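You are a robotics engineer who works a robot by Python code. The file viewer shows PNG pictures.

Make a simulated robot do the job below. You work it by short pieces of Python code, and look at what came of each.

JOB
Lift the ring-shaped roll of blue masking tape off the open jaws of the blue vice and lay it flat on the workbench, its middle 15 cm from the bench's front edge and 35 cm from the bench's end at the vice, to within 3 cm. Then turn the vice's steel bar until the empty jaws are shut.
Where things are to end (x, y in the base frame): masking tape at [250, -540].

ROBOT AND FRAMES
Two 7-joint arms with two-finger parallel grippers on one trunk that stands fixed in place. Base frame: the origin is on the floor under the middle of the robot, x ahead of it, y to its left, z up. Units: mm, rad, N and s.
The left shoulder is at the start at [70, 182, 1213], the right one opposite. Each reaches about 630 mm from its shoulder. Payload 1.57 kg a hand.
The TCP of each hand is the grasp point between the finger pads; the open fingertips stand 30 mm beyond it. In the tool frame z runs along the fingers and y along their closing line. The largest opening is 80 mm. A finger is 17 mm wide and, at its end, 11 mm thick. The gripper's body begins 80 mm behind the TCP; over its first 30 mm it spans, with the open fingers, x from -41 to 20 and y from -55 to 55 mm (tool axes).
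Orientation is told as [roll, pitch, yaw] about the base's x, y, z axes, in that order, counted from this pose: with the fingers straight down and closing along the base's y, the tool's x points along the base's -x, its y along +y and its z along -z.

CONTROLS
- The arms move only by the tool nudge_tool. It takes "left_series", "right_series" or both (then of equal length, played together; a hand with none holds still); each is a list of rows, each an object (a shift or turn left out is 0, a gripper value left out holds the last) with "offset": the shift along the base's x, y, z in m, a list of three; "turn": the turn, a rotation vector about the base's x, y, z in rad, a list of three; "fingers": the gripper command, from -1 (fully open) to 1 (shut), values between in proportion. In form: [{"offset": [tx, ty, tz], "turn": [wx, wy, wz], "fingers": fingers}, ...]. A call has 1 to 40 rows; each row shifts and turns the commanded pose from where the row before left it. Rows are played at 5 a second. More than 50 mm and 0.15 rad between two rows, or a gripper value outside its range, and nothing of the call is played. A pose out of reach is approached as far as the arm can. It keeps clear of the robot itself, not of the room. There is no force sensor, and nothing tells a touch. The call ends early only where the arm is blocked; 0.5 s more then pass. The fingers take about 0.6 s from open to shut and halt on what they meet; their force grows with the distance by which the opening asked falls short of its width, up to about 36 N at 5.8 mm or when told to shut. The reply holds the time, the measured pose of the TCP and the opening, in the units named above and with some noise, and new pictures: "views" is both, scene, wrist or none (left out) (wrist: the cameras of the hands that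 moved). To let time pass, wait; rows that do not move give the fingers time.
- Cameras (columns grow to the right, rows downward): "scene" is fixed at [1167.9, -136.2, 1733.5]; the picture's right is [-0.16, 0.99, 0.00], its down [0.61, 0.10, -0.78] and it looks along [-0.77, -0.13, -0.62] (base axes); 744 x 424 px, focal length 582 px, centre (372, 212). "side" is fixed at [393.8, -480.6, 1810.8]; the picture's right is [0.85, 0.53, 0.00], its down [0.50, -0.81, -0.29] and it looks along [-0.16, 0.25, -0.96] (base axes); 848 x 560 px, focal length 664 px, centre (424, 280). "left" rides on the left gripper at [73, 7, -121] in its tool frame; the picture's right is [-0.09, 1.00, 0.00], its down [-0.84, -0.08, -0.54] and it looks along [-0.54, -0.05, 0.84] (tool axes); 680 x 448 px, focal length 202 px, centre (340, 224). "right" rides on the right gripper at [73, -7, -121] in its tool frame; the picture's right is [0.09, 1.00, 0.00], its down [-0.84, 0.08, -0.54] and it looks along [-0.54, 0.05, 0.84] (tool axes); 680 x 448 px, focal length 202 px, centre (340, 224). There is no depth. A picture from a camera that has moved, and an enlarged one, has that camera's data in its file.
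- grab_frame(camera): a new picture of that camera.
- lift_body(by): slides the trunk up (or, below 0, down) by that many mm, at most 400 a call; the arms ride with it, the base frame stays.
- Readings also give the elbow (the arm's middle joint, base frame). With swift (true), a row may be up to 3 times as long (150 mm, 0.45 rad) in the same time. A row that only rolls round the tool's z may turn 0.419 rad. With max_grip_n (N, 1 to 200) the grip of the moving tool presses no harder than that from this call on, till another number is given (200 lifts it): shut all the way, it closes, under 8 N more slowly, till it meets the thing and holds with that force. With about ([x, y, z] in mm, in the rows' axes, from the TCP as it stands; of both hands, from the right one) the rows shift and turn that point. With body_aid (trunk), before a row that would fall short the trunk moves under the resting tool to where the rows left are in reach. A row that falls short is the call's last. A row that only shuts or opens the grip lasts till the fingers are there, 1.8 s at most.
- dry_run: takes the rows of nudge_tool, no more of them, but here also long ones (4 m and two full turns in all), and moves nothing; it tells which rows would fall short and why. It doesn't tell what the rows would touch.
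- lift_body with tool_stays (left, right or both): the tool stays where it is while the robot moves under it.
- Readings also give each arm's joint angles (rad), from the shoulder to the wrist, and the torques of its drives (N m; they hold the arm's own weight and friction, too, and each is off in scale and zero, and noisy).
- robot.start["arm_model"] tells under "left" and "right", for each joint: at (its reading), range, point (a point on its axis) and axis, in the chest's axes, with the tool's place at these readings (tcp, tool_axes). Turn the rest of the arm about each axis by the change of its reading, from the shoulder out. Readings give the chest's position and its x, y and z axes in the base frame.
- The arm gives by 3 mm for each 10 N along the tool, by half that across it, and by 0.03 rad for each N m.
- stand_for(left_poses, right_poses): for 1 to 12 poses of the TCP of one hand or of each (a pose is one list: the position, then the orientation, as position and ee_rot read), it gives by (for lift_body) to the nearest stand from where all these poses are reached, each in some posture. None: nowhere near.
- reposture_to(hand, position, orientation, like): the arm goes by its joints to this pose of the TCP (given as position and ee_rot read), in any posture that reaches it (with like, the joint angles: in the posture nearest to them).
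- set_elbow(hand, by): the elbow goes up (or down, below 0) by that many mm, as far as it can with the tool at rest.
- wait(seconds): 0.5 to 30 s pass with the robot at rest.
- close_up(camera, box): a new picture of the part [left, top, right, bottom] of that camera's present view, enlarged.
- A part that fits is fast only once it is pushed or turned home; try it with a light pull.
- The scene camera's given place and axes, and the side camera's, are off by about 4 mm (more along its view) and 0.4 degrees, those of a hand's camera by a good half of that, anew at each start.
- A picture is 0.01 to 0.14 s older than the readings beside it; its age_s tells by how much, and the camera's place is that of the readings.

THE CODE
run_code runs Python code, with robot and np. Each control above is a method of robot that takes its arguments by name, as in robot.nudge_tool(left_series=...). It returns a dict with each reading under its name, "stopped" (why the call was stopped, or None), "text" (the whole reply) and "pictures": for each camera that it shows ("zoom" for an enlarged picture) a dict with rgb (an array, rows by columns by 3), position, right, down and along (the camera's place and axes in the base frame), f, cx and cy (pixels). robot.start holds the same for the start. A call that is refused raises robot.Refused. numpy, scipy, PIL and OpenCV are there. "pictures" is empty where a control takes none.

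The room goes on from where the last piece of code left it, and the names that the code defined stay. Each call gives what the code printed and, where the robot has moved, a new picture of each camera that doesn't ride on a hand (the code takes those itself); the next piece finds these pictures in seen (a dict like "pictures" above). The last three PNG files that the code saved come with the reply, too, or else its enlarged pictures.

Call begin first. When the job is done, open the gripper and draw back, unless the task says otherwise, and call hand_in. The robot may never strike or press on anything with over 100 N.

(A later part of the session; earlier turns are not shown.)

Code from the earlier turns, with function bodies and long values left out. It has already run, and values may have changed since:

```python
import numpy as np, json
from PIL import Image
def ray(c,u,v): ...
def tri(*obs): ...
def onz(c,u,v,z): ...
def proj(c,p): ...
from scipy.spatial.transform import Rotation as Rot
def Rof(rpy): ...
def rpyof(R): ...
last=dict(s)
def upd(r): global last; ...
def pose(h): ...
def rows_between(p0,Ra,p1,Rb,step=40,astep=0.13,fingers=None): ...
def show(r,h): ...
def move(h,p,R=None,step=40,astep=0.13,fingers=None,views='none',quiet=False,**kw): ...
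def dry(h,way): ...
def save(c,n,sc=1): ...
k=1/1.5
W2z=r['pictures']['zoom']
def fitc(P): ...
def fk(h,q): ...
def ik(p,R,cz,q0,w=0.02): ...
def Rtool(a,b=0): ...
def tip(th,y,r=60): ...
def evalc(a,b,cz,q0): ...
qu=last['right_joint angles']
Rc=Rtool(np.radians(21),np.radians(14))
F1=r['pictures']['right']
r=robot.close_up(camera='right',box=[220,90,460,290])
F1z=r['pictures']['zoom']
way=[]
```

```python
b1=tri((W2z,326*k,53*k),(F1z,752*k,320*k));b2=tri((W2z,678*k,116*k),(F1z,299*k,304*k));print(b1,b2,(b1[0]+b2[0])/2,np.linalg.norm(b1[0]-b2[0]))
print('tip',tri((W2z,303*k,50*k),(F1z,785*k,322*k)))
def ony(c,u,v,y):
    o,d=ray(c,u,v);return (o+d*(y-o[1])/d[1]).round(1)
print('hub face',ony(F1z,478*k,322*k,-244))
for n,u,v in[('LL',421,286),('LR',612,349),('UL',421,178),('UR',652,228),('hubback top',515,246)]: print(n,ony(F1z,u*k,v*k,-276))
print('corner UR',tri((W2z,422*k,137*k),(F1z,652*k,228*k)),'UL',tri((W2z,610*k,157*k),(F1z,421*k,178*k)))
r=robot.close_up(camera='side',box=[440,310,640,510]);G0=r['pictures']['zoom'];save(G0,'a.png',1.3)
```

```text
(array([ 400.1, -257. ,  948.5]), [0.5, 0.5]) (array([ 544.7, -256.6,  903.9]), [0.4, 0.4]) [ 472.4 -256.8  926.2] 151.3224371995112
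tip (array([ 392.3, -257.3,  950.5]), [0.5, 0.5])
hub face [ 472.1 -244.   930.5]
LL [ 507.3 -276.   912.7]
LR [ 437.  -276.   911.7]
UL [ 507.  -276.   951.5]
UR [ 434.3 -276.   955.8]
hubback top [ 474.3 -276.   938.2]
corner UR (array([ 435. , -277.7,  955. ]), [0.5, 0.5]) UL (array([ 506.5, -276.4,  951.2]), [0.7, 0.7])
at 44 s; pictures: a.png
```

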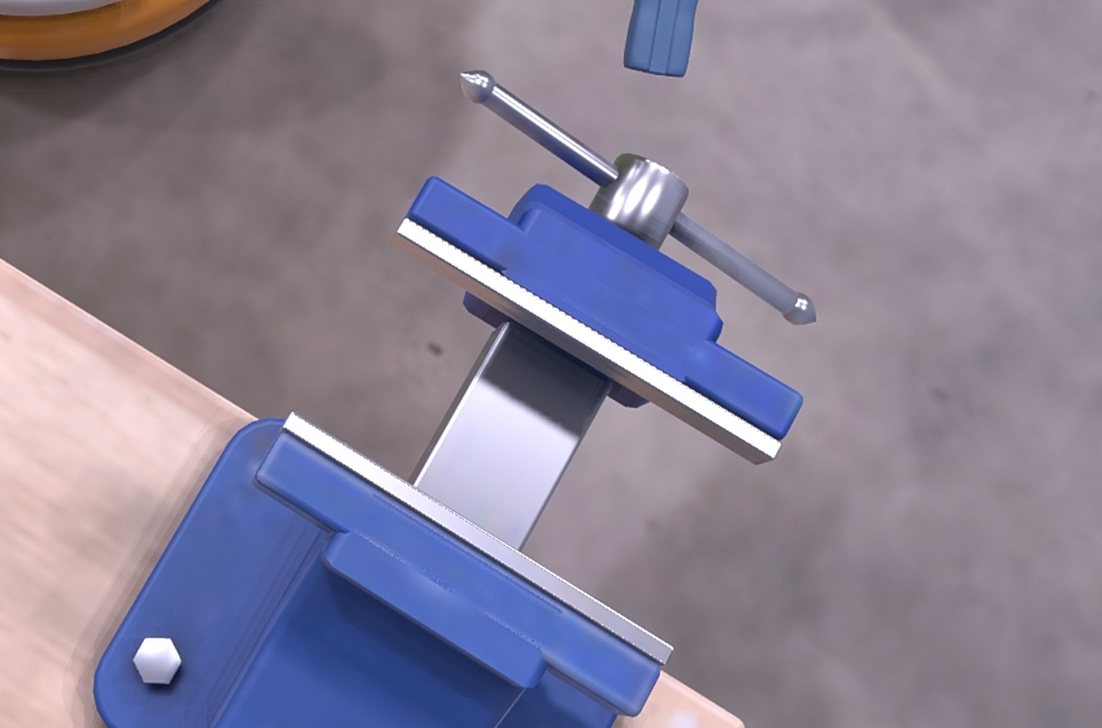

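```python
import cv2
CX,CZ=472.4,926.5
def rect(c,z=1004.5,x0=385,x1=560,y0=-425,y1=-230,res=0.25):
    xs=np.arange(x0,x1,res);ys=np.arange(y1,y0,-res);X,Y=np.meshgrid(xs,ys)
    q=np.stack([X,Y,np.full_like(X,z)],-1)-c['position'];d=q@c['along']
    u=c['cx']+c['f']*(q@c['right'])/d;v=c['cy']+c['f']*(q@c['down'])/d
    return cv2.remap(c['rgb'],(u-0.5).astype('f4'),(v-0.5).astype('f4'),cv2.INTER_LINEAR),xs,ys
def gap(name='g.png',verbose=False):
    c=robot.close_up(camera='side',box=[450,345,630,505])['pictures']['zoom']
    im,xs,ys=rect(c)
    if name: Image.fromarray(im).save(name)
    out=[]
    for a,b in[(412,428),(520,536)]:
        pr=im[:,(xs>a)&(xs<b)].astype(float).mean(1);bl=pr[:,2]-pr[:,0]
        # blue jaw back -> steel plate edges
        isb=bl>45;m=(ys<-295)&(ys>-418)
        e=[round(float(ys[i]),1) for i in range(1,len(ys)) if m[i] and isb[i]!=isb[i-1]]
        out.append(e)
    return out
print(gap())
RAD=56;DEP=13
def tcp_at(th,ybar,r=None,dep=None):
    r=RAD if r is None else r;dep=DEP if dep is None else dep
    cross=np.array([CX+r*np.cos(th),ybar,CZ+r*np.sin(th)]);z=Rc[:,2]
    return cross+z*(dep/-z[1])-30*z
ybar=-257.;th=np.radians(125)
pt=tcp_at(th,ybar);print(pt)
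r=move('right',pt-35*Rc[:,2],Rc,step=25)
r=move('right',pt,Rc,step=10,views='wrist')
r=robot.close_up(camera='right',box=[220,90,460,290]);save(r['pictures']['zoom'],'a.png',1.5)
r=robot.close_up(camera='scene',box=[290,240,430,370]);save(r['pictures']['zoom'],'b.png',1.3)
```

```text
[[-300.5, -317.8, -400.0], [-300.0, -317.2, -399.5]]
[ 434.83826532 -242.82452706  976.1583076 ]
t 45.3 stopped None right [424.1, -212.9, 984.8] [-0.012, 1.328, 1.93] gap 0.0 
  q [2.318, 0.037, -2.306, 1.602, 1.447, -1.976, -0.843] tq [5.49, 0.83, 1.14, -1.98, -0.56, -0.65, -0.02] elbow [241.5, -173.2, 1122.5] chest [1.4, 0.9, 983.6]
t 46.8 stopped None right [433.8, -242.5, 976.1] [-0.009, 1.329, 1.932] gap 0.0 
  q [2.302, 0.12, -2.365, 1.639, 1.374, -1.92, -0.846] tq [6.06, 0.76, 1.46, -1.98, -0.62, -0.5, -0.03] elbow [245.2, -193.2, 1116.6] chest [1.7, 0.7, 983.7]
at 47 s; pictures: scene, side, g.png, a.png, b.png
```

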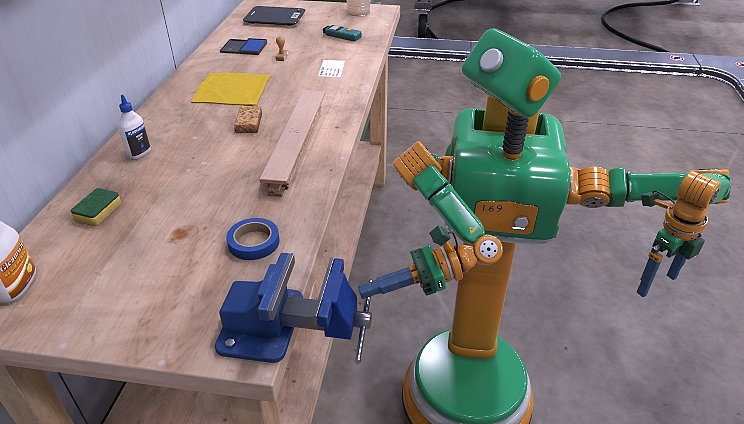

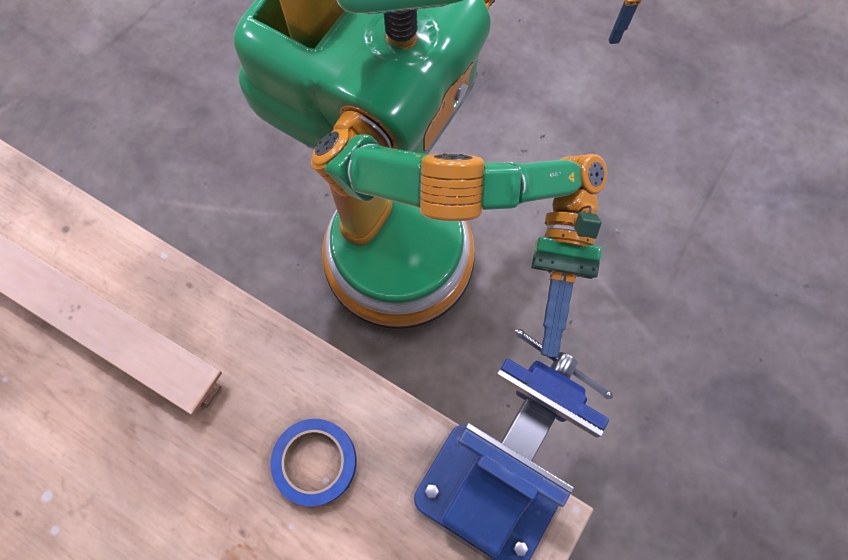

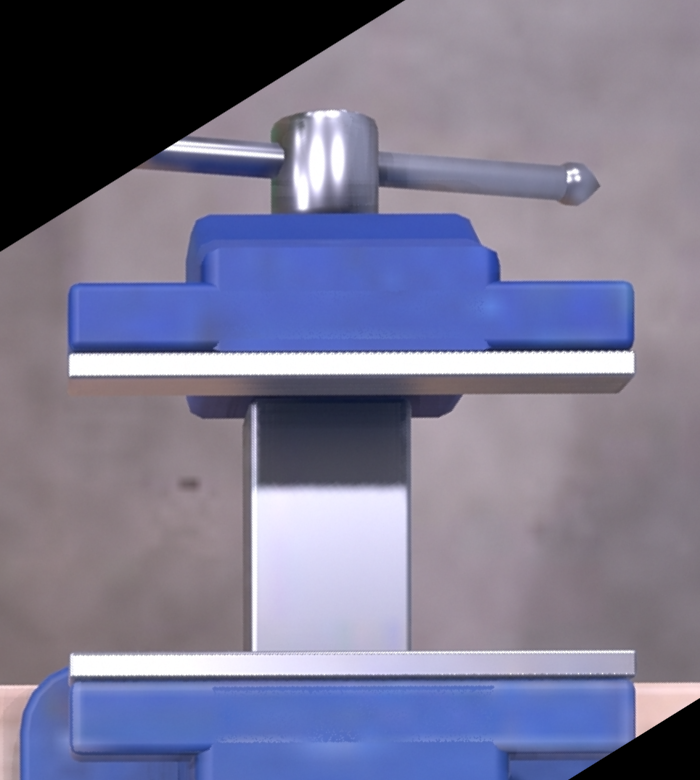

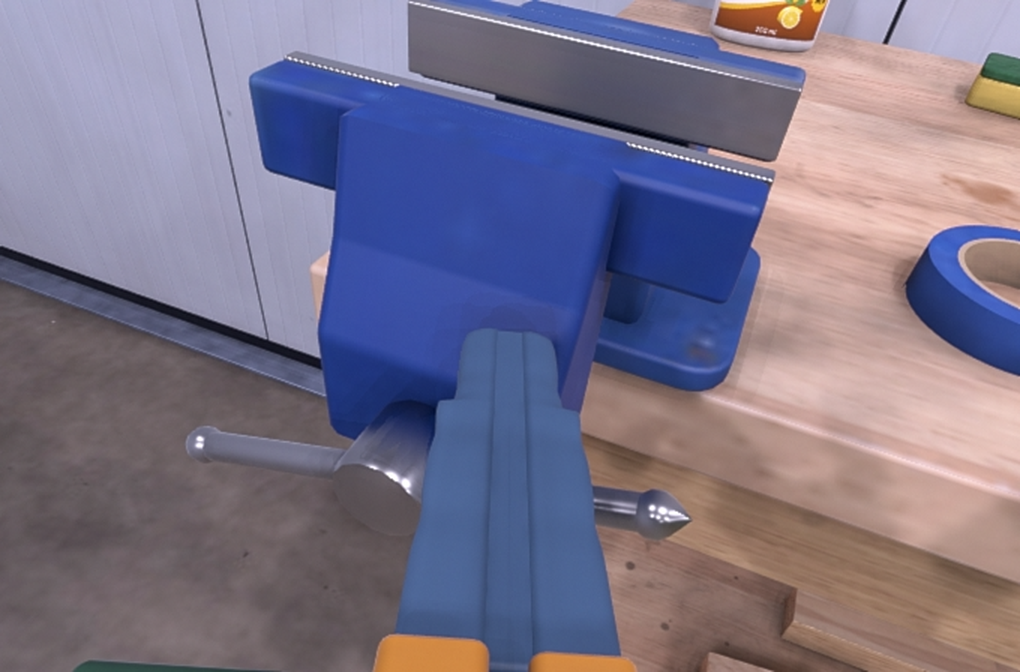

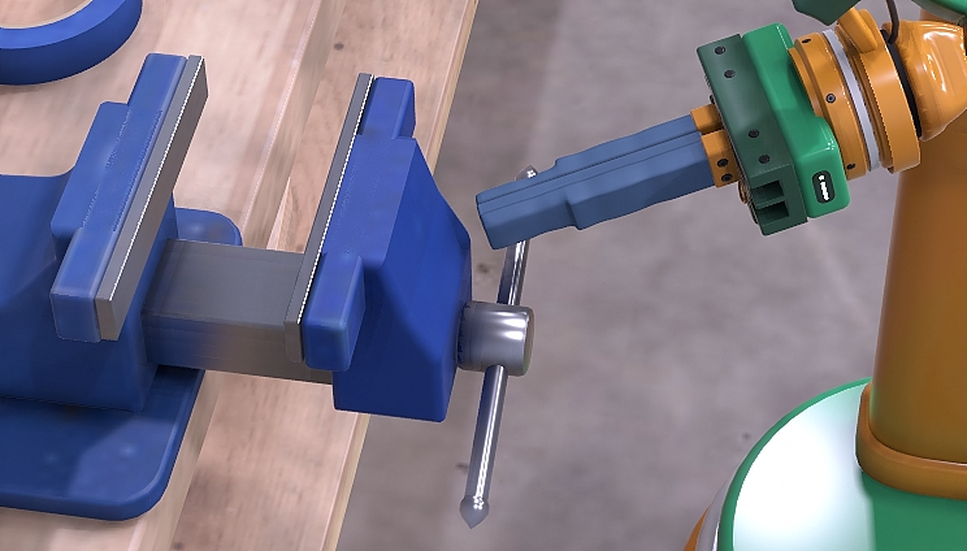

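```python
cmd=tcp_at(th,ybar)
def crank(deg,lead=0.,step=10.,views='none',quiet=False):
    global th,ybar,cmd
    n=int(np.ceil(abs(deg)/step));rows=[];c=cmd.copy()
    for i in range(1,n+1):
        p=tcp_at(th+np.radians(deg)*i/n,ybar-lead*deg/360*i/n);rows.append({'offset':((p-c)/1000).tolist()});c=p
    r=upd(robot.nudge_tool(right_series=rows,views=views))
    th+=np.radians(deg);ybar-=lead*deg/360;cmd=c
    p,R=pose('right');e=p-cmd;t=np.array([-np.sin(th),0,np.cos(th)])
    print('th %.0f ybar %.1f'%(np.degrees(th),ybar),'stopped',r['stopped'],'err',e.round(1),'lag %.1f'%(-e@t),'rot',Rot.from_matrix(R@Rc.T).as_rotvec().round(3),'tq',r['right_joint torques'],'q6',r['right_joint angles'][5])
    return r
for d in(15,12,12,25,45):
    r=crank(d,step=5)
print(gap())
r=robot.close_up(camera='right',box=[220,90,460,290]);save(r['pictures']['zoom'],'a.png',1.5)
r=robot.close_up(camera='scene',box=[290,250,430,380]);save(r['pictures']['zoom'],'b.png',1.3)
```

```text
th 140 ybar -257.0 stopped None err [0.2 1.6 0.4] lag 0.5 rot [-0.002 -0.004  0.003] tq [5.4, 1.01, 1.37, -1.58, -0.57, -0.56, 0.0] q6 -1.939
th 152 ybar -257.0 stopped None err [0.6 1.  0.3] lag 0.6 rot [-0.003 -0.003  0.001] tq [5.81, 1.3, 1.49, -1.16, -0.04, -0.75, 0.03] q6 -1.951
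th 164 ybar -257.0 stopped None err [-0.1  2.  -0.3] lag -0.3 rot [-0.004 -0.004  0.003] tq [5.05, 1.14, 1.52, -1.24, -0.19, -0.53, 0.01] q6 -1.955
th 189 ybar -257.0 stopped None err [-0.1  1.4  1.3] lag 1.3 rot [-0.001  0.002 -0.008] tq [4.66, 1.07, 1.35, -0.99, -0.19, -0.18, -0.04] q6 -1.929
th 234 ybar -257.0 stopped None err [-0.8  0.7  1.2] lag 1.4 rot [ 0.001  0.005 -0.011] tq [6.23, 0.57, 2.01, -1.15, -0.48, -0.13, 0.03] q6 -1.869
[[-302.0, -319.2, -400.0], [-301.8, -318.8, -399.5]]
at 53 s; pictures: scene, side, g.png, a.png, b.png
```

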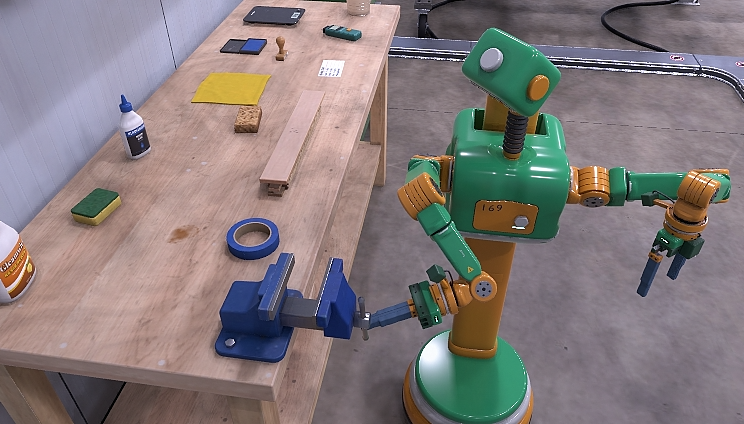

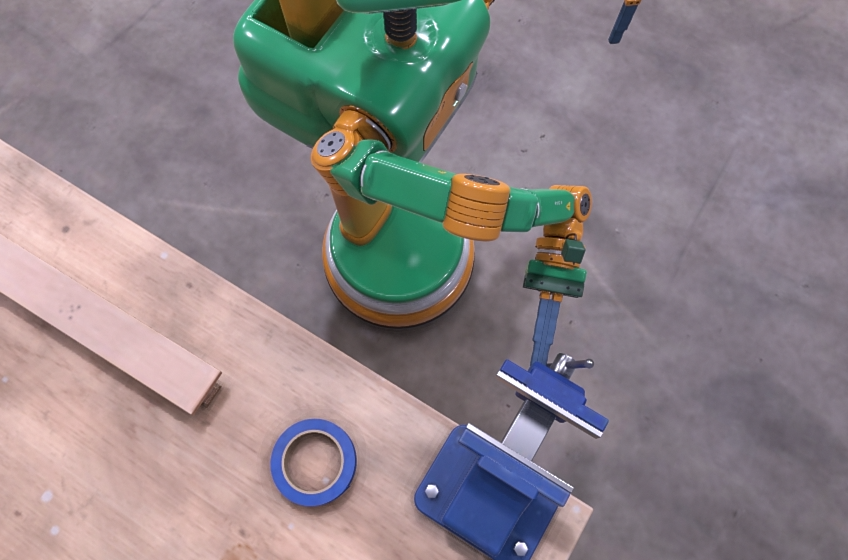

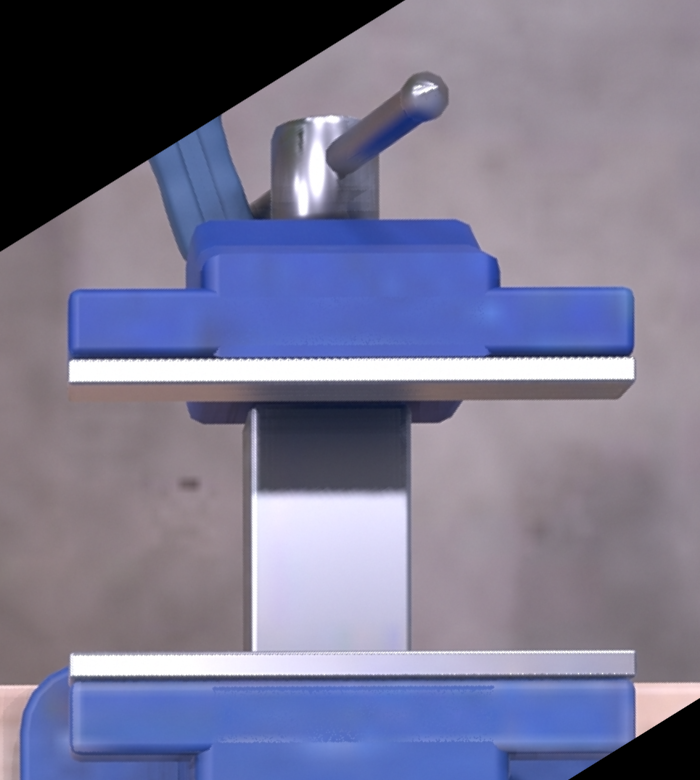

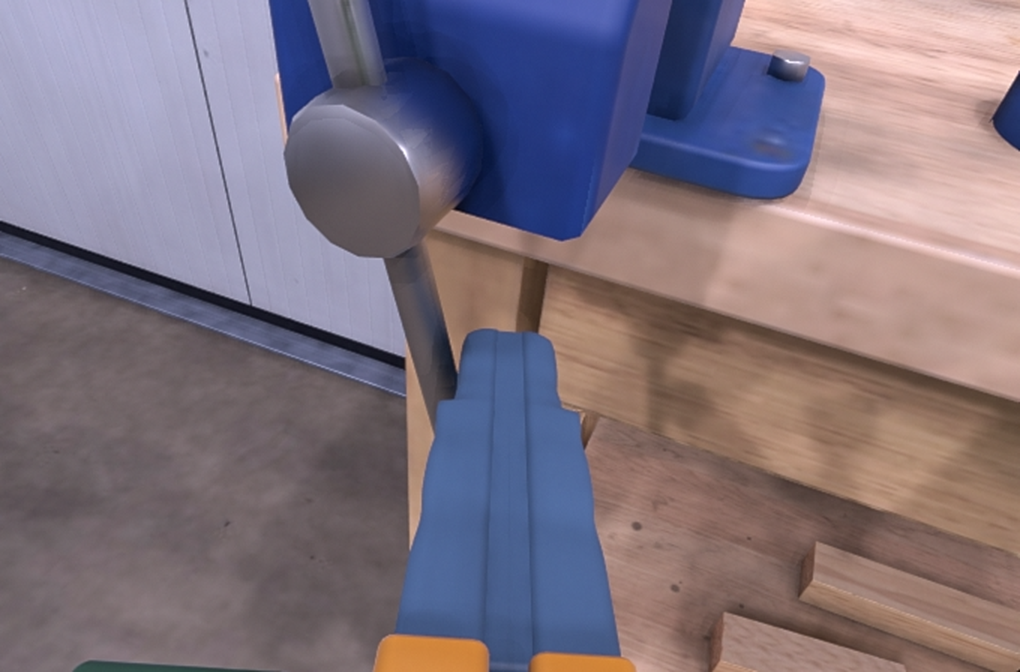

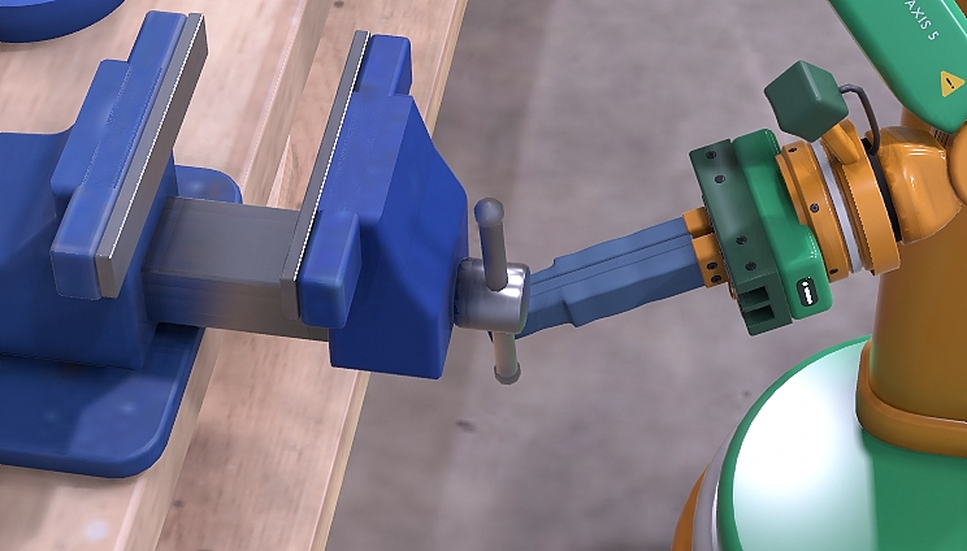

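```python
ybar=-259.
for i in range(4):
    r=crank(90,lead=6.2,step=10)
    if r['stopped']: break
    c=robot.close_up(camera='right',box=[250,120,430,260])['pictures']['zoom']
    if i==0: M=[]
    M.append(c['rgb'])
    print(gap(None))
Image.fromarray(np.vstack([np.hstack(M[:2]),np.hstack(M[2:])])).save('a.png')
```

```text
th 324 ybar -260.6 stopped None err [-0.9  0.4 -0.7] lag 1.0 rot [ 0.002  0.005 -0.01 ] tq [7.94, 0.78, 1.09, -1.61, -0.76, -0.48, 0.03] q6 -1.77
[[-303.5, -320.5, -400.0], [-303.0, -320.2, -399.5]]
th 414 ybar -262.1 stopped None err [ 0.1  1.4 -0.2] lag 0.2 rot [ 0.002  0.004 -0.005] tq [7.11, 0.48, 1.37, -2.06, -0.59, -0.6, 0.0] q6 -1.883
[[-305.0, -322.0, -400.0], [-304.5, -321.8, -399.5]]
th 504 ybar -263.7 stopped None err [-0.3 -1.2  0.6] lag 0.3 rot [ 0.001  0.003 -0.005] tq [5.14, 0.01, 1.93, -1.55, -0.19, -0.59, -0.01] q6 -2.033
[[-306.5, -323.5, -400.0], [-306.0, -323.0, -399.5]]
th 594 ybar -265.2 stopped None err [-0.5 -0.4 -0.2] lag 0.3 rot [-0.002  0.004 -0.007] tq [6.11, 0.42, 2.19, -1.12, -0.48, -0.16, 0.04] q6 -1.89
[[-308.0, -325.0, -400.0], [-307.5, -324.8, -399.5]]
at 63 s; pictures: scene, side, a.png
```

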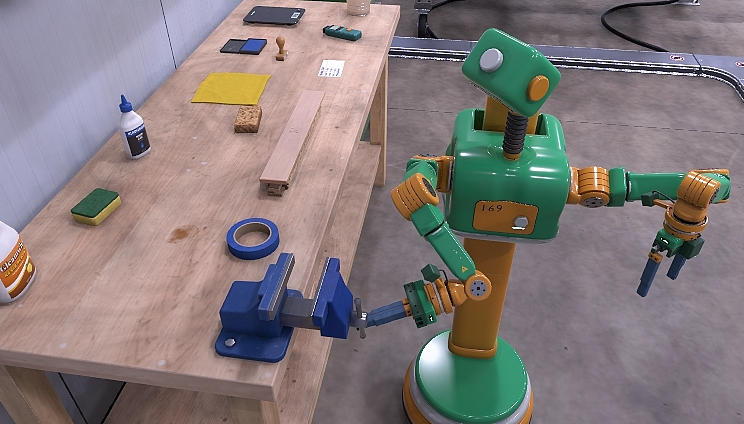

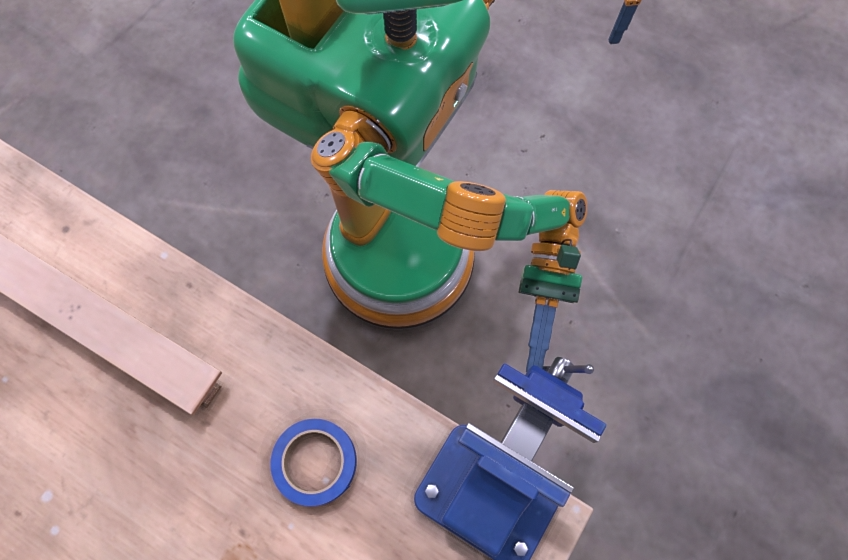

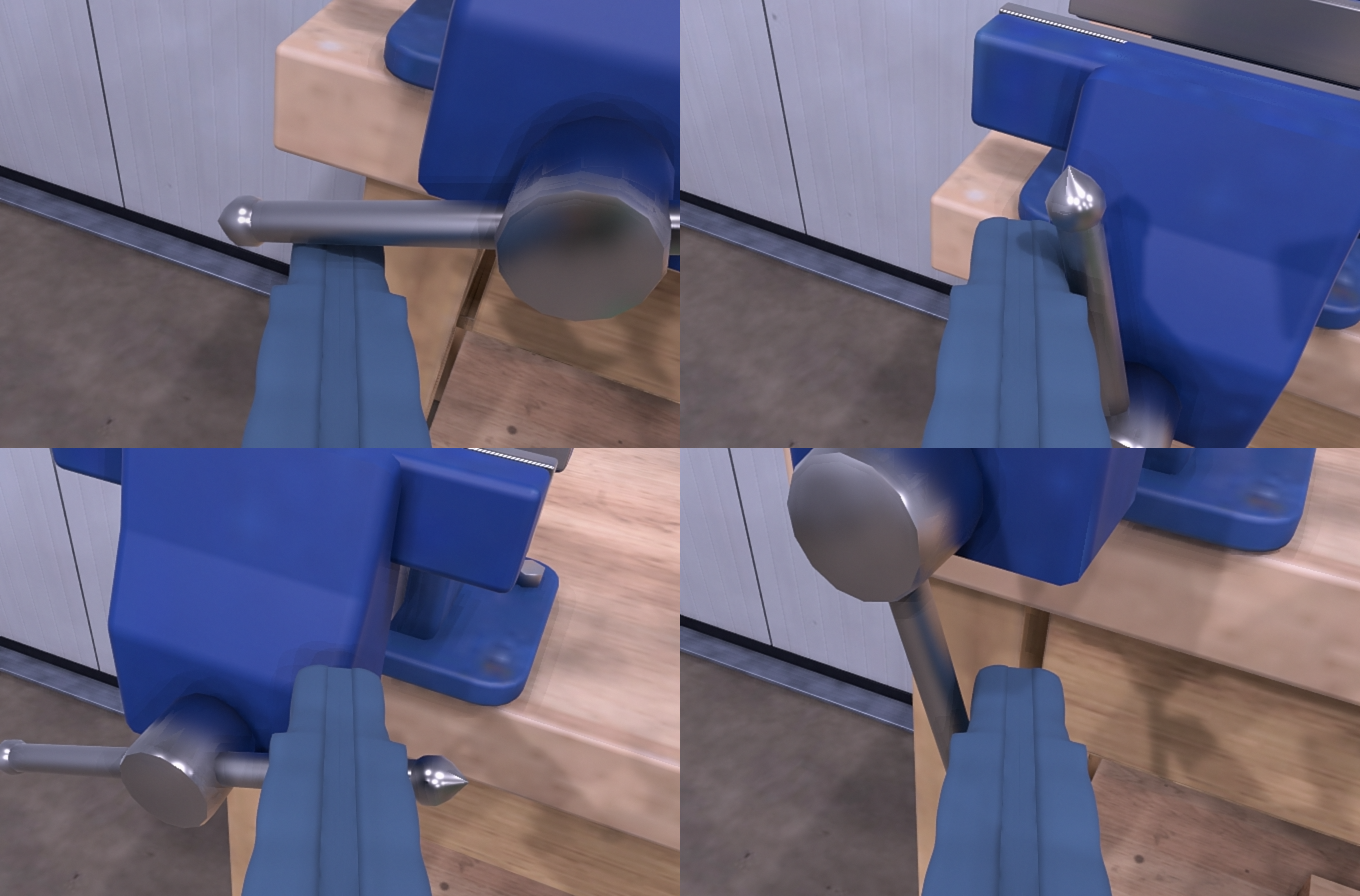

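```python
def jaw(name=None):
    g=gap(name);e=[x[1] for x in g];return float(np.mean(e)),g
prev,_=jaw()
for i in range(5):
    r=crank(360,lead=6.0,step=12)
    j,g=jaw('g.png');print('  jaw',j,'moved',round(prev-j,2),'bar y',round(-257+j+317.5,1),g)
    if r['stopped'] or abs(prev-j-6)>0.8: break
    prev=j
r=robot.close_up(camera='right',box=[220,90,460,290]);save(r['pictures']['zoom'],'a.png',1.3)
```

```text
th 954 ybar -271.2 stopped None err [-0.6 -1.6  0.5] lag 0.8 rot [ 0.002  0.005 -0.007] tq [6.88, -0.58, 1.92, -1.78, -0.93, -0.59, -0.01] q6 -1.89
  jaw -330.9 moved 6.0 bar y -270.4 [[-314.0, -331.0, -400.0], [-313.5, -330.8, -399.5]]
th 1314 ybar -277.2 stopped None err [-1.9 -0.3  0.8] lag 2.1 rot [-0.002  0.005 -0.013] tq [6.21, 0.19, 2.32, -1.1, -0.53, -0.14, 0.03] q6 -1.894
  jaw -336.75 moved 5.85 bar y -276.2 [[-320.0, -337.0, -400.0], [-319.5, -336.5, -399.5]]
th 1674 ybar -283.2 stopped None err [-0.2  0.1  1.1] lag 0.9 rot [-0.     0.005 -0.009] tq [6.52, 0.4, 1.48, -1.63, -0.78, -0.46, -0.04] q6 -1.895
  jaw -342.75 moved 6.0 bar y -282.2 [[-325.8, -343.0, -400.0], [-325.5, -342.5, -399.5]]
th 2034 ybar -289.2 stopped None err [-0.5 -1.1  0.6] lag 0.8 rot [-0.     0.005 -0.011] tq [6.62, 0.06, 2.3, -1.05, -0.66, -0.29, 0.04] q6 -1.916
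  jaw -348.75 moved 6.0 bar y -288.2 [[-331.8, -349.0, -400.0], [-331.5, -348.5, -399.5]]
th 2394 ybar -295.2 stopped None err [ 0.3 -0.4  1.6] lag 0.7 rot [-0.002  0.005 -0.011] tq [6.2, 0.09, 2.24, -1.07, -0.51, -0.22, 0.04] q6 -1.894
  jaw -346.15 moved -2.6 bar y -285.6 [[-298.2, -337.8, -355.0, -400.0], [-337.2, -354.5, -399.5]]
at 96 s; pictures: scene, side, g.png, a.png
```

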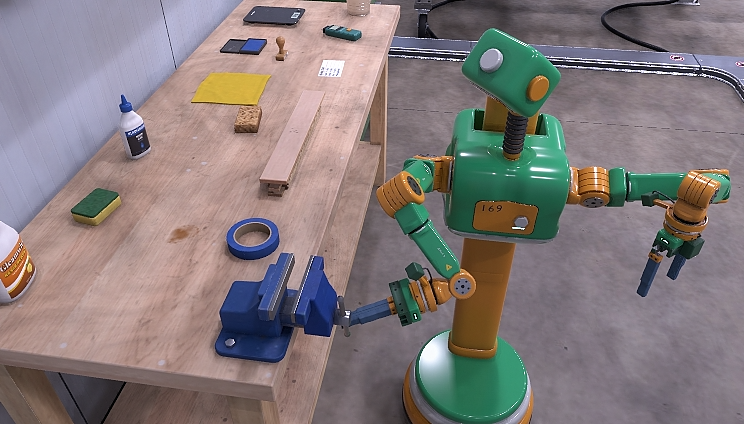

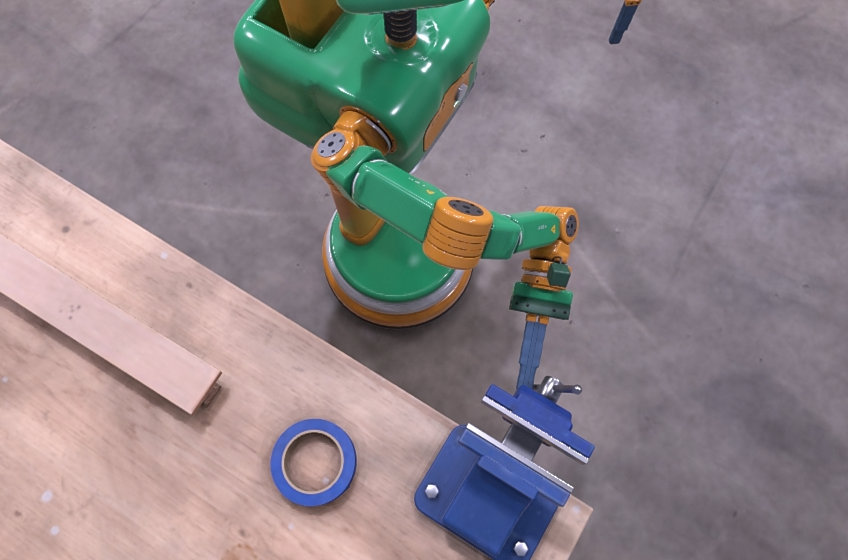

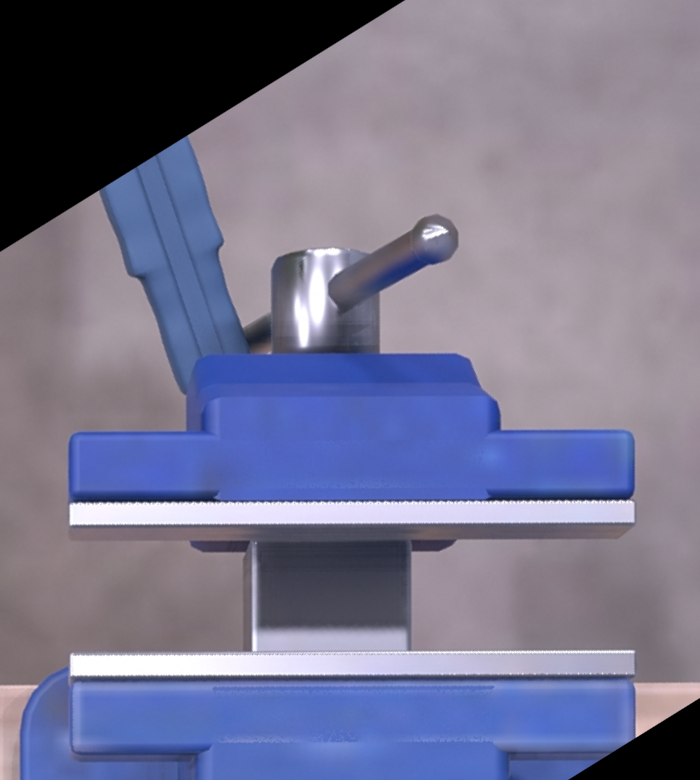

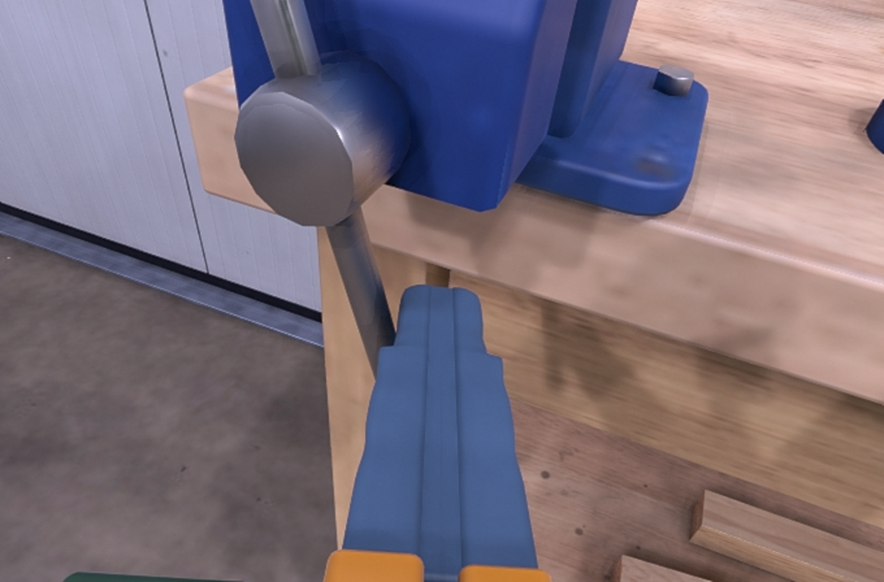

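```python
def jaw(name=None):
    g=gap(name);e=[x[-2] for x in g];return float(np.mean(e)),g
prev,_=jaw();print(prev)
for i in range(4):
    r=crank(360,lead=6.0,step=12)
    j,g=jaw('g.png');print('  jaw',j,'moved',round(prev-j,2),'bar y',round(-257+j+317.5,1),g,'elbow',r['right_elbow'])
    if r['stopped'] or abs(prev-j-6)>0.8: break
    prev=j
r=robot.close_up(camera='scene',box=[240,240,380,360]);save(r['pictures']['zoom'],'a.png',1.3)
```

```text
-354.75
th 2754 ybar -301.2 stopped None err [-0.1 -1.2 -0.2] lag 0.0 rot [-0.002  0.004 -0.011] tq [6.33, 0.02, 2.38, -0.91, -0.51, -0.22, 0.02] q6 -1.936
  jaw -360.75 moved 6.0 bar y -300.2 [[-303.5, -343.8, -361.0, -400.0], [-343.2, -360.5, -399.5]] elbow [273.0, -231.7, 1058.2]
th 3114 ybar -307.2 stopped None err [ 0.6 -0.4  2. ] lag 0.7 rot [-0.002  0.005 -0.011] tq [5.98, -0.19, 2.5, -0.86, -0.47, -0.08, 0.03] q6 -1.95
  jaw -371.35 moved 10.6 bar y -310.9 [[-308.8, -349.8, -367.0, -374.2, -376.2, -400.0], [-349.2, -366.5, -399.5]] elbow [267.9, -237.2, 1056.8]
at 108 s; pictures: scene, side, g.png, a.png
```

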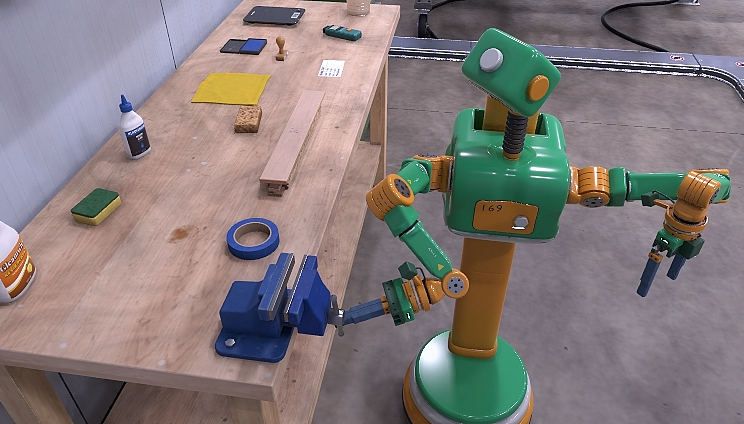

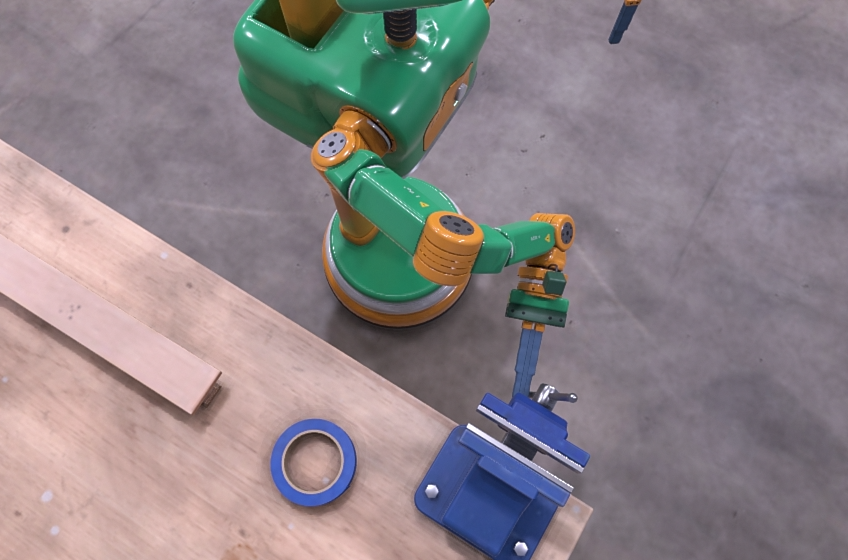

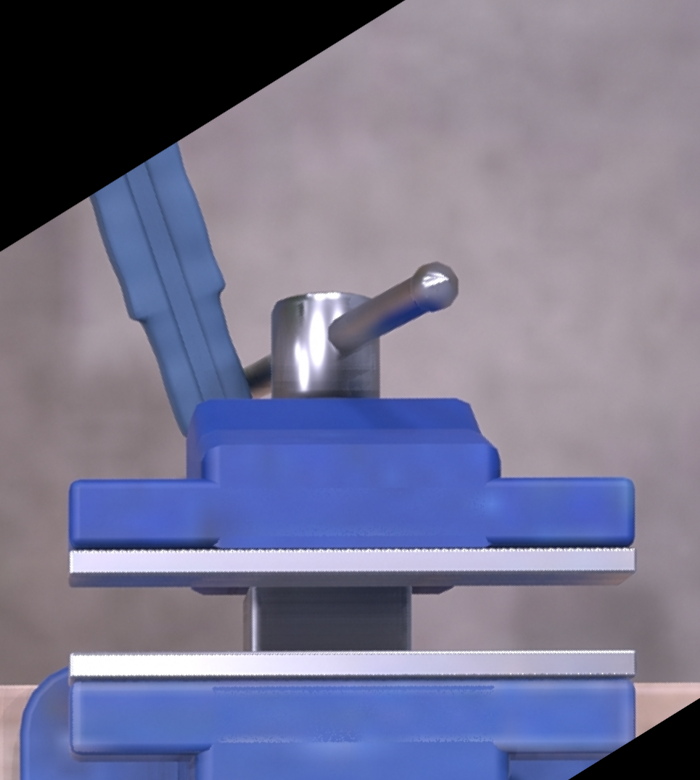

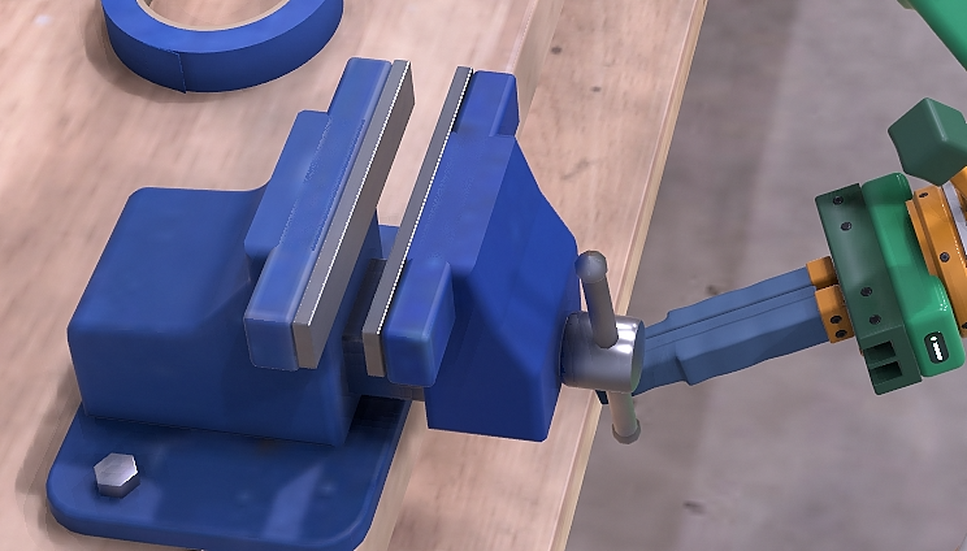

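```python
def jaw(exp,name=None):
    g=gap(name);e=[min(x,key=lambda v:abs(v-exp)) for x in g];return float(np.mean(e)),g
prev=-366.75
for i in range(2):
    r=crank(360,lead=6.0,step=12)
    j,g=jaw(prev-6,'g.png');print('  jaw',j,'moved',round(prev-j,2),g,'elbow',r['right_elbow'])
    if r['stopped'] or abs(prev-j-6)>0.8: break
    prev=j
def fine(name='f.png'):
    c=robot.close_up(camera='side',box=[455,395,595,500])['pictures']['zoom']
    im,xs,ys=rect(c,x0=395,x1=550,y0=-410,y1=-365,res=0.125);Image.fromarray(im).save(name);return im,xs,ys
im,xs,ys=fine()
pr=im[:,(xs>415)&(xs<430)].astype(float).mean(1)
print([(round(float(y),2),int(p[0])) for y,p in zip(ys[::2],pr[::2]) if -402<y<-376])
```

```text
th 3474 ybar -313.2 stopped None err [-0.3 -0.3  0.3] lag 0.5 rot [ 0.     0.006 -0.01 ] tq [6.58, -0.22, 2.53, -0.77, -0.73, -0.42, 0.06] q6 -1.943
  jaw -372.5 moved 5.75 [[-314.2, -355.8, -372.8, -380.0, -382.2, -400.0], [-355.2, -372.2, -399.5]] elbow [265.3, -245.3, 1053.8]
th 3834 ybar -319.2 stopped None err [-1.3 -1.4  0.3] lag 1.3 rot [ 0.001  0.005 -0.007] tq [6.51, -0.23, 2.51, -0.95, -0.62, -0.36, 0.05] q6 -1.936
  jaw -378.5 moved 6.0 [[-319.8, -361.5, -378.8, -386.2, -388.0, -400.0], [-361.0, -378.2, -399.5]] elbow [268.9, -251.5, 1057.0]
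[(-376.25, 72), (-376.5, 62), (-376.75, 54), (-377.0, 48), (-377.25, 43), (-377.5, 39), (-377.75, 35), (-378.0, 30), (-378.25, 31), (-378.5, 30), (-378.75, 24), (-379.0, 28), (-379.25, 60), (-379.5, 166), (-379.75, 230), (-380.0, 226), (-380.25, 209), (-380.5, 210), (-380.75, 209), (-381.0, 209), (-381.25, 208), (-381.5, 207), (-381.75, 207), (-382.0, 206), (-382.25, 205), (-382.5, 205), (-382.75, 205), (-383.0, 204), (-383.25, 203), (-383.5, 202), (-383.75, 202), (-384.0, 201), (-384.25, 201), (-384.5, 206), (-384.75, 177), (-385.0, 100), (-385.25, 92), (-385.5, 94), (-385.75, 75), (-386.0, 50), (-386.25, 46), (-386.5, 42), (-386.75, 44), (-387.0, 47), (-387.25, 48), (-387.5, 53), (-387.75, 45), (-388.0, 48), (-388.25, 81), (-388.5, 122), (-388.75, 125), (-389.0, 124), (-389.25, 124), (-389.5, 123), (-389.75, 123), (-390.0, 123), (-390.25, 123), (-390.5, 123), (-390.75, 123), (-391.0, 123), (-391.25, 123), (-391.5, 123), (-391.75, 123), (-392.0, 123), (-392.25, 123), (-392.5, 122), (-392.75, 125), (-393.0, 139), (-393.25, 172), (-393.5, 160), (-393.75, 237), (-394.0, 254), (-394.25, 254), (-394.5, 254), (-394.75, 254), (-395.0, 254), (-395.25, 254), (-395.5, 254), (-395.75, 254), (-396.0, 254), (-396.25, 254), (-396.5, 254), (-396.75, 254), (-397.0, 254), (-397.25, 254), (-397.5, 254), (-397.75, 254), (-398.0, 254), (-398.25, 254), (-398.5, 251), (-398.75, 160), (-399.0, 98), (-399.25, 88), (-399.5, 70), (-399.75, 62), (-400.0, 52), (-400.25, 56), (-400.5, 86), (-400.75, 106), (-401.0, 114), (-401.25, 122), (-401.5, 126), (-401.75, 126)]
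at 121 s; pictures: scene, side, g.png, f.png
```

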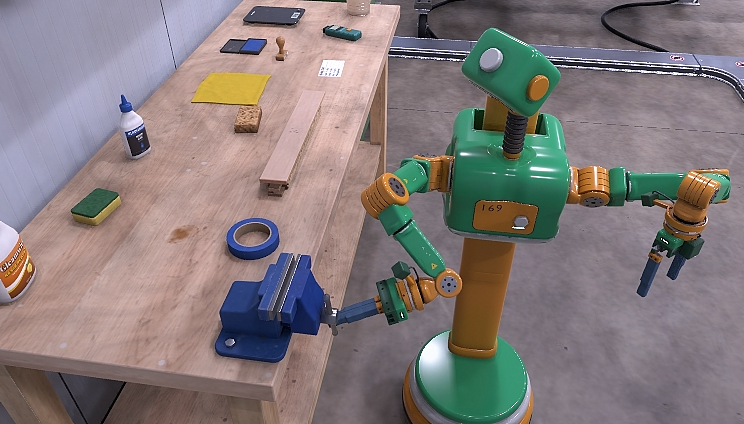

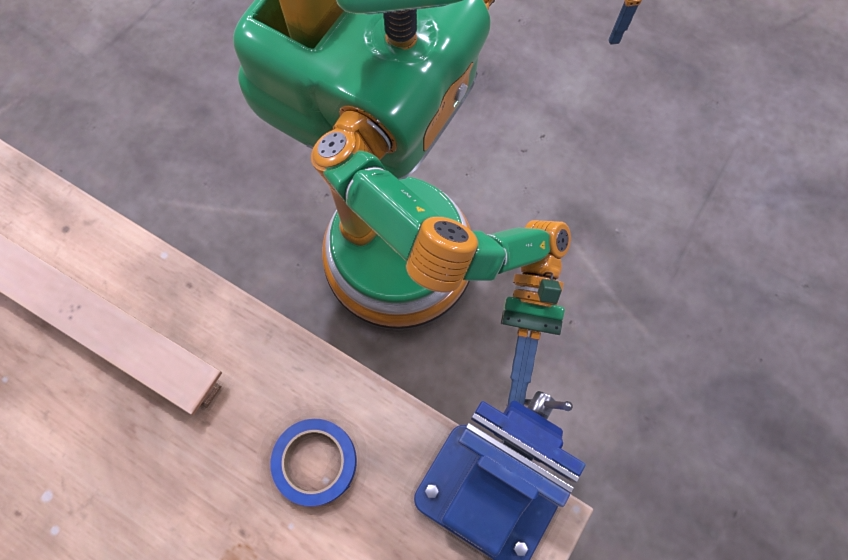

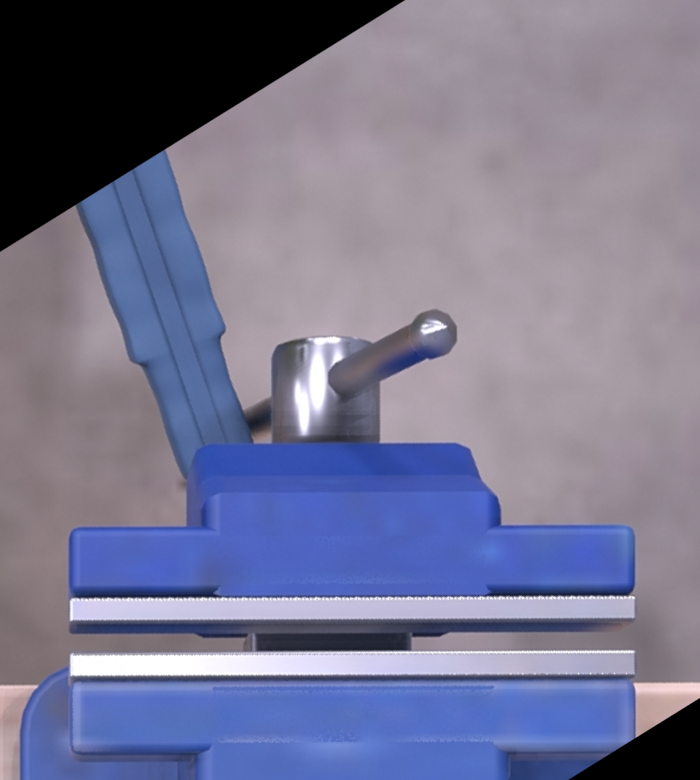

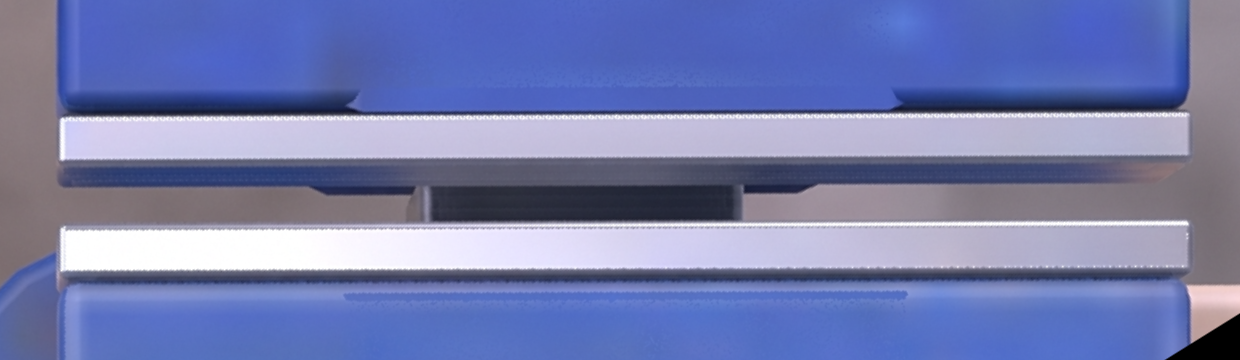

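```python
r=crank(330,lead=6.0,step=12)
for i in range(3):
    r=crank(20,lead=6.0,step=5)
im,xs,ys=fine()
pr=im[:,(xs>415)&(xs<430)].astype(float).mean(1)
print([(round(float(y),2),int(p[0])) for y,p in zip(ys[::2],pr[::2]) if -395<y<-384])
```

```text
th 4164 ybar -324.7 stopped stopped in row 28 (right hand): the arm was blocked; the commanded pose is now the measured one err [-3.8 -3.6 34.5] lag 33.1 rot [-0.022 -0.026 -0.007] tq [3.73, -0.8, 2.61, -0.78, -0.3, 0.69, -0.03] q6 -2.021
th 4184 ybar -325.0 stopped stopped in row 4 (right hand): the arm was blocked; the commanded pose is now the measured one err [-9.2 -3.2 50.9] lag 43.0 rot [-0.05  -0.043 -0.019] tq [3.31, 0.08, 2.3, -0.2, 0.25, 1.0, -0.02] q6 -2.021
th 4204 ybar -325.4 stopped None err [-21.9  -1.7  60.9] lag 46.4 rot [-0.065 -0.055 -0.039] tq [-3.76, -1.49, 3.01, 0.91, -0.08, 7.59, -0.04] q6 -1.986
th 4224 ybar -325.7 stopped stopped in row 1 (right hand): the arm was blocked; the commanded pose is now the measured one err [-36.2   0.9  66.3] lag 42.9 rot [-0.076 -0.049 -0.049] tq [1.37, 0.69, 1.67, -0.76, 0.24, 2.7, 0.04] q6 -2.018
[(-384.25, 169), (-384.5, 231), (-384.75, 221), (-385.0, 201), (-385.25, 203), (-385.5, 202), (-385.75, 202), (-386.0, 201), (-386.25, 201), (-386.5, 200), (-386.75, 199), (-387.0, 199), (-387.25, 198), (-387.5, 198), (-387.75, 198), (-388.0, 197), (-388.25, 196), (-388.5, 196), (-388.75, 195), (-389.0, 195), (-389.25, 200), (-389.5, 172), (-389.75, 97), (-390.0, 82), (-390.25, 71), (-390.5, 50), (-390.75, 38), (-391.0, 41), (-391.25, 42), (-391.5, 45), (-391.75, 52), (-392.0, 54), (-392.25, 57), (-392.5, 54), (-392.75, 80), (-393.0, 124), (-393.25, 167), (-393.5, 159), (-393.75, 237), (-394.0, 254), (-394.25, 254), (-394.5, 254), (-394.75, 254)]
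at 131 s; pictures: scene, side, f.png
```

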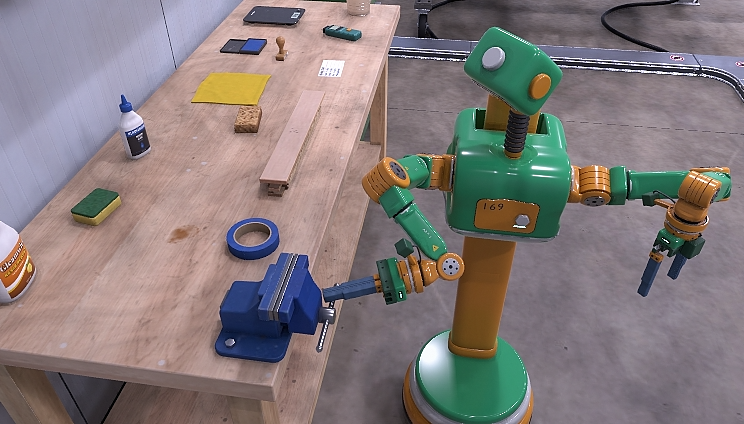

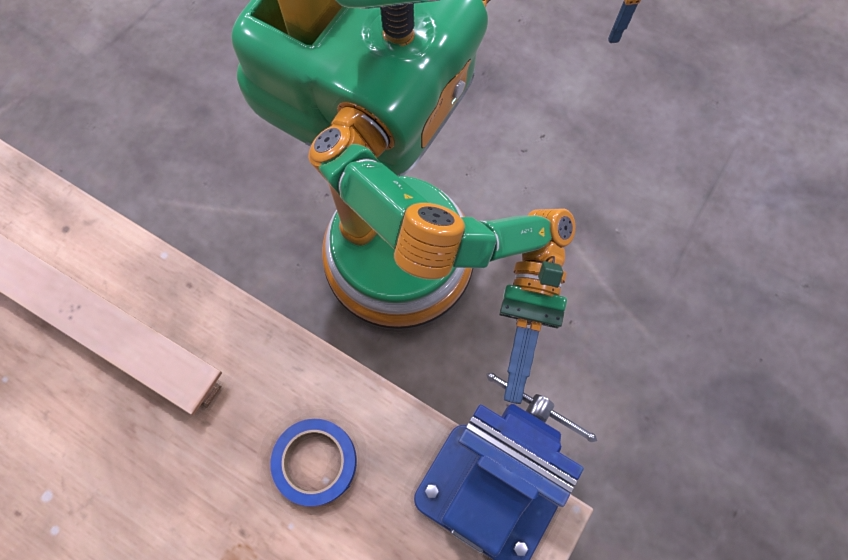

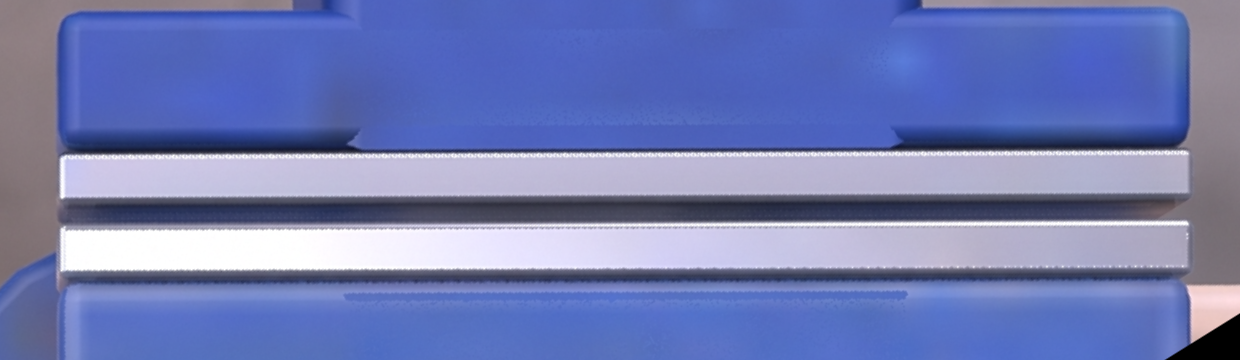

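```python
show(last,'right');p,R=pose('right');print('tip',p+30*R[:,2])
r=robot.close_up(camera='right',box=[230,110,450,280]);H1=r['pictures']['zoom'];save(H1,'a.png',1.5)
r=robot.close_up(camera='scene',box=[245,240,365,360]);H2=r['pictures']['zoom'];save(H2,'b.png',1.6)
r=robot.close_up(camera='side',box=[455,360,610,505]);H3=r['pictures']['zoom'];save(H3,'c.png',1.4)
```

```text
t 131.0 stopped stopped in row 1 (right hand): the arm was blocked; the commanded pose is now the measured one right [424.9, -310.6, 940.9] [-0.132, 1.413, 1.759] gap 0.0 
  q [2.122, 0.412, -2.377, 1.778, 1.037, -2.018, -0.766] tq [1.37, 0.69, 1.67, -0.76, 0.24, 2.7, 0.04] elbow [255.5, -251.8, 1076.4] chest [-5.2, 3.6, 982.5]
tip [ 434.27366922 -338.71218574  936.22674225]
at 131 s; pictures: a.png, b.png, c.png
```

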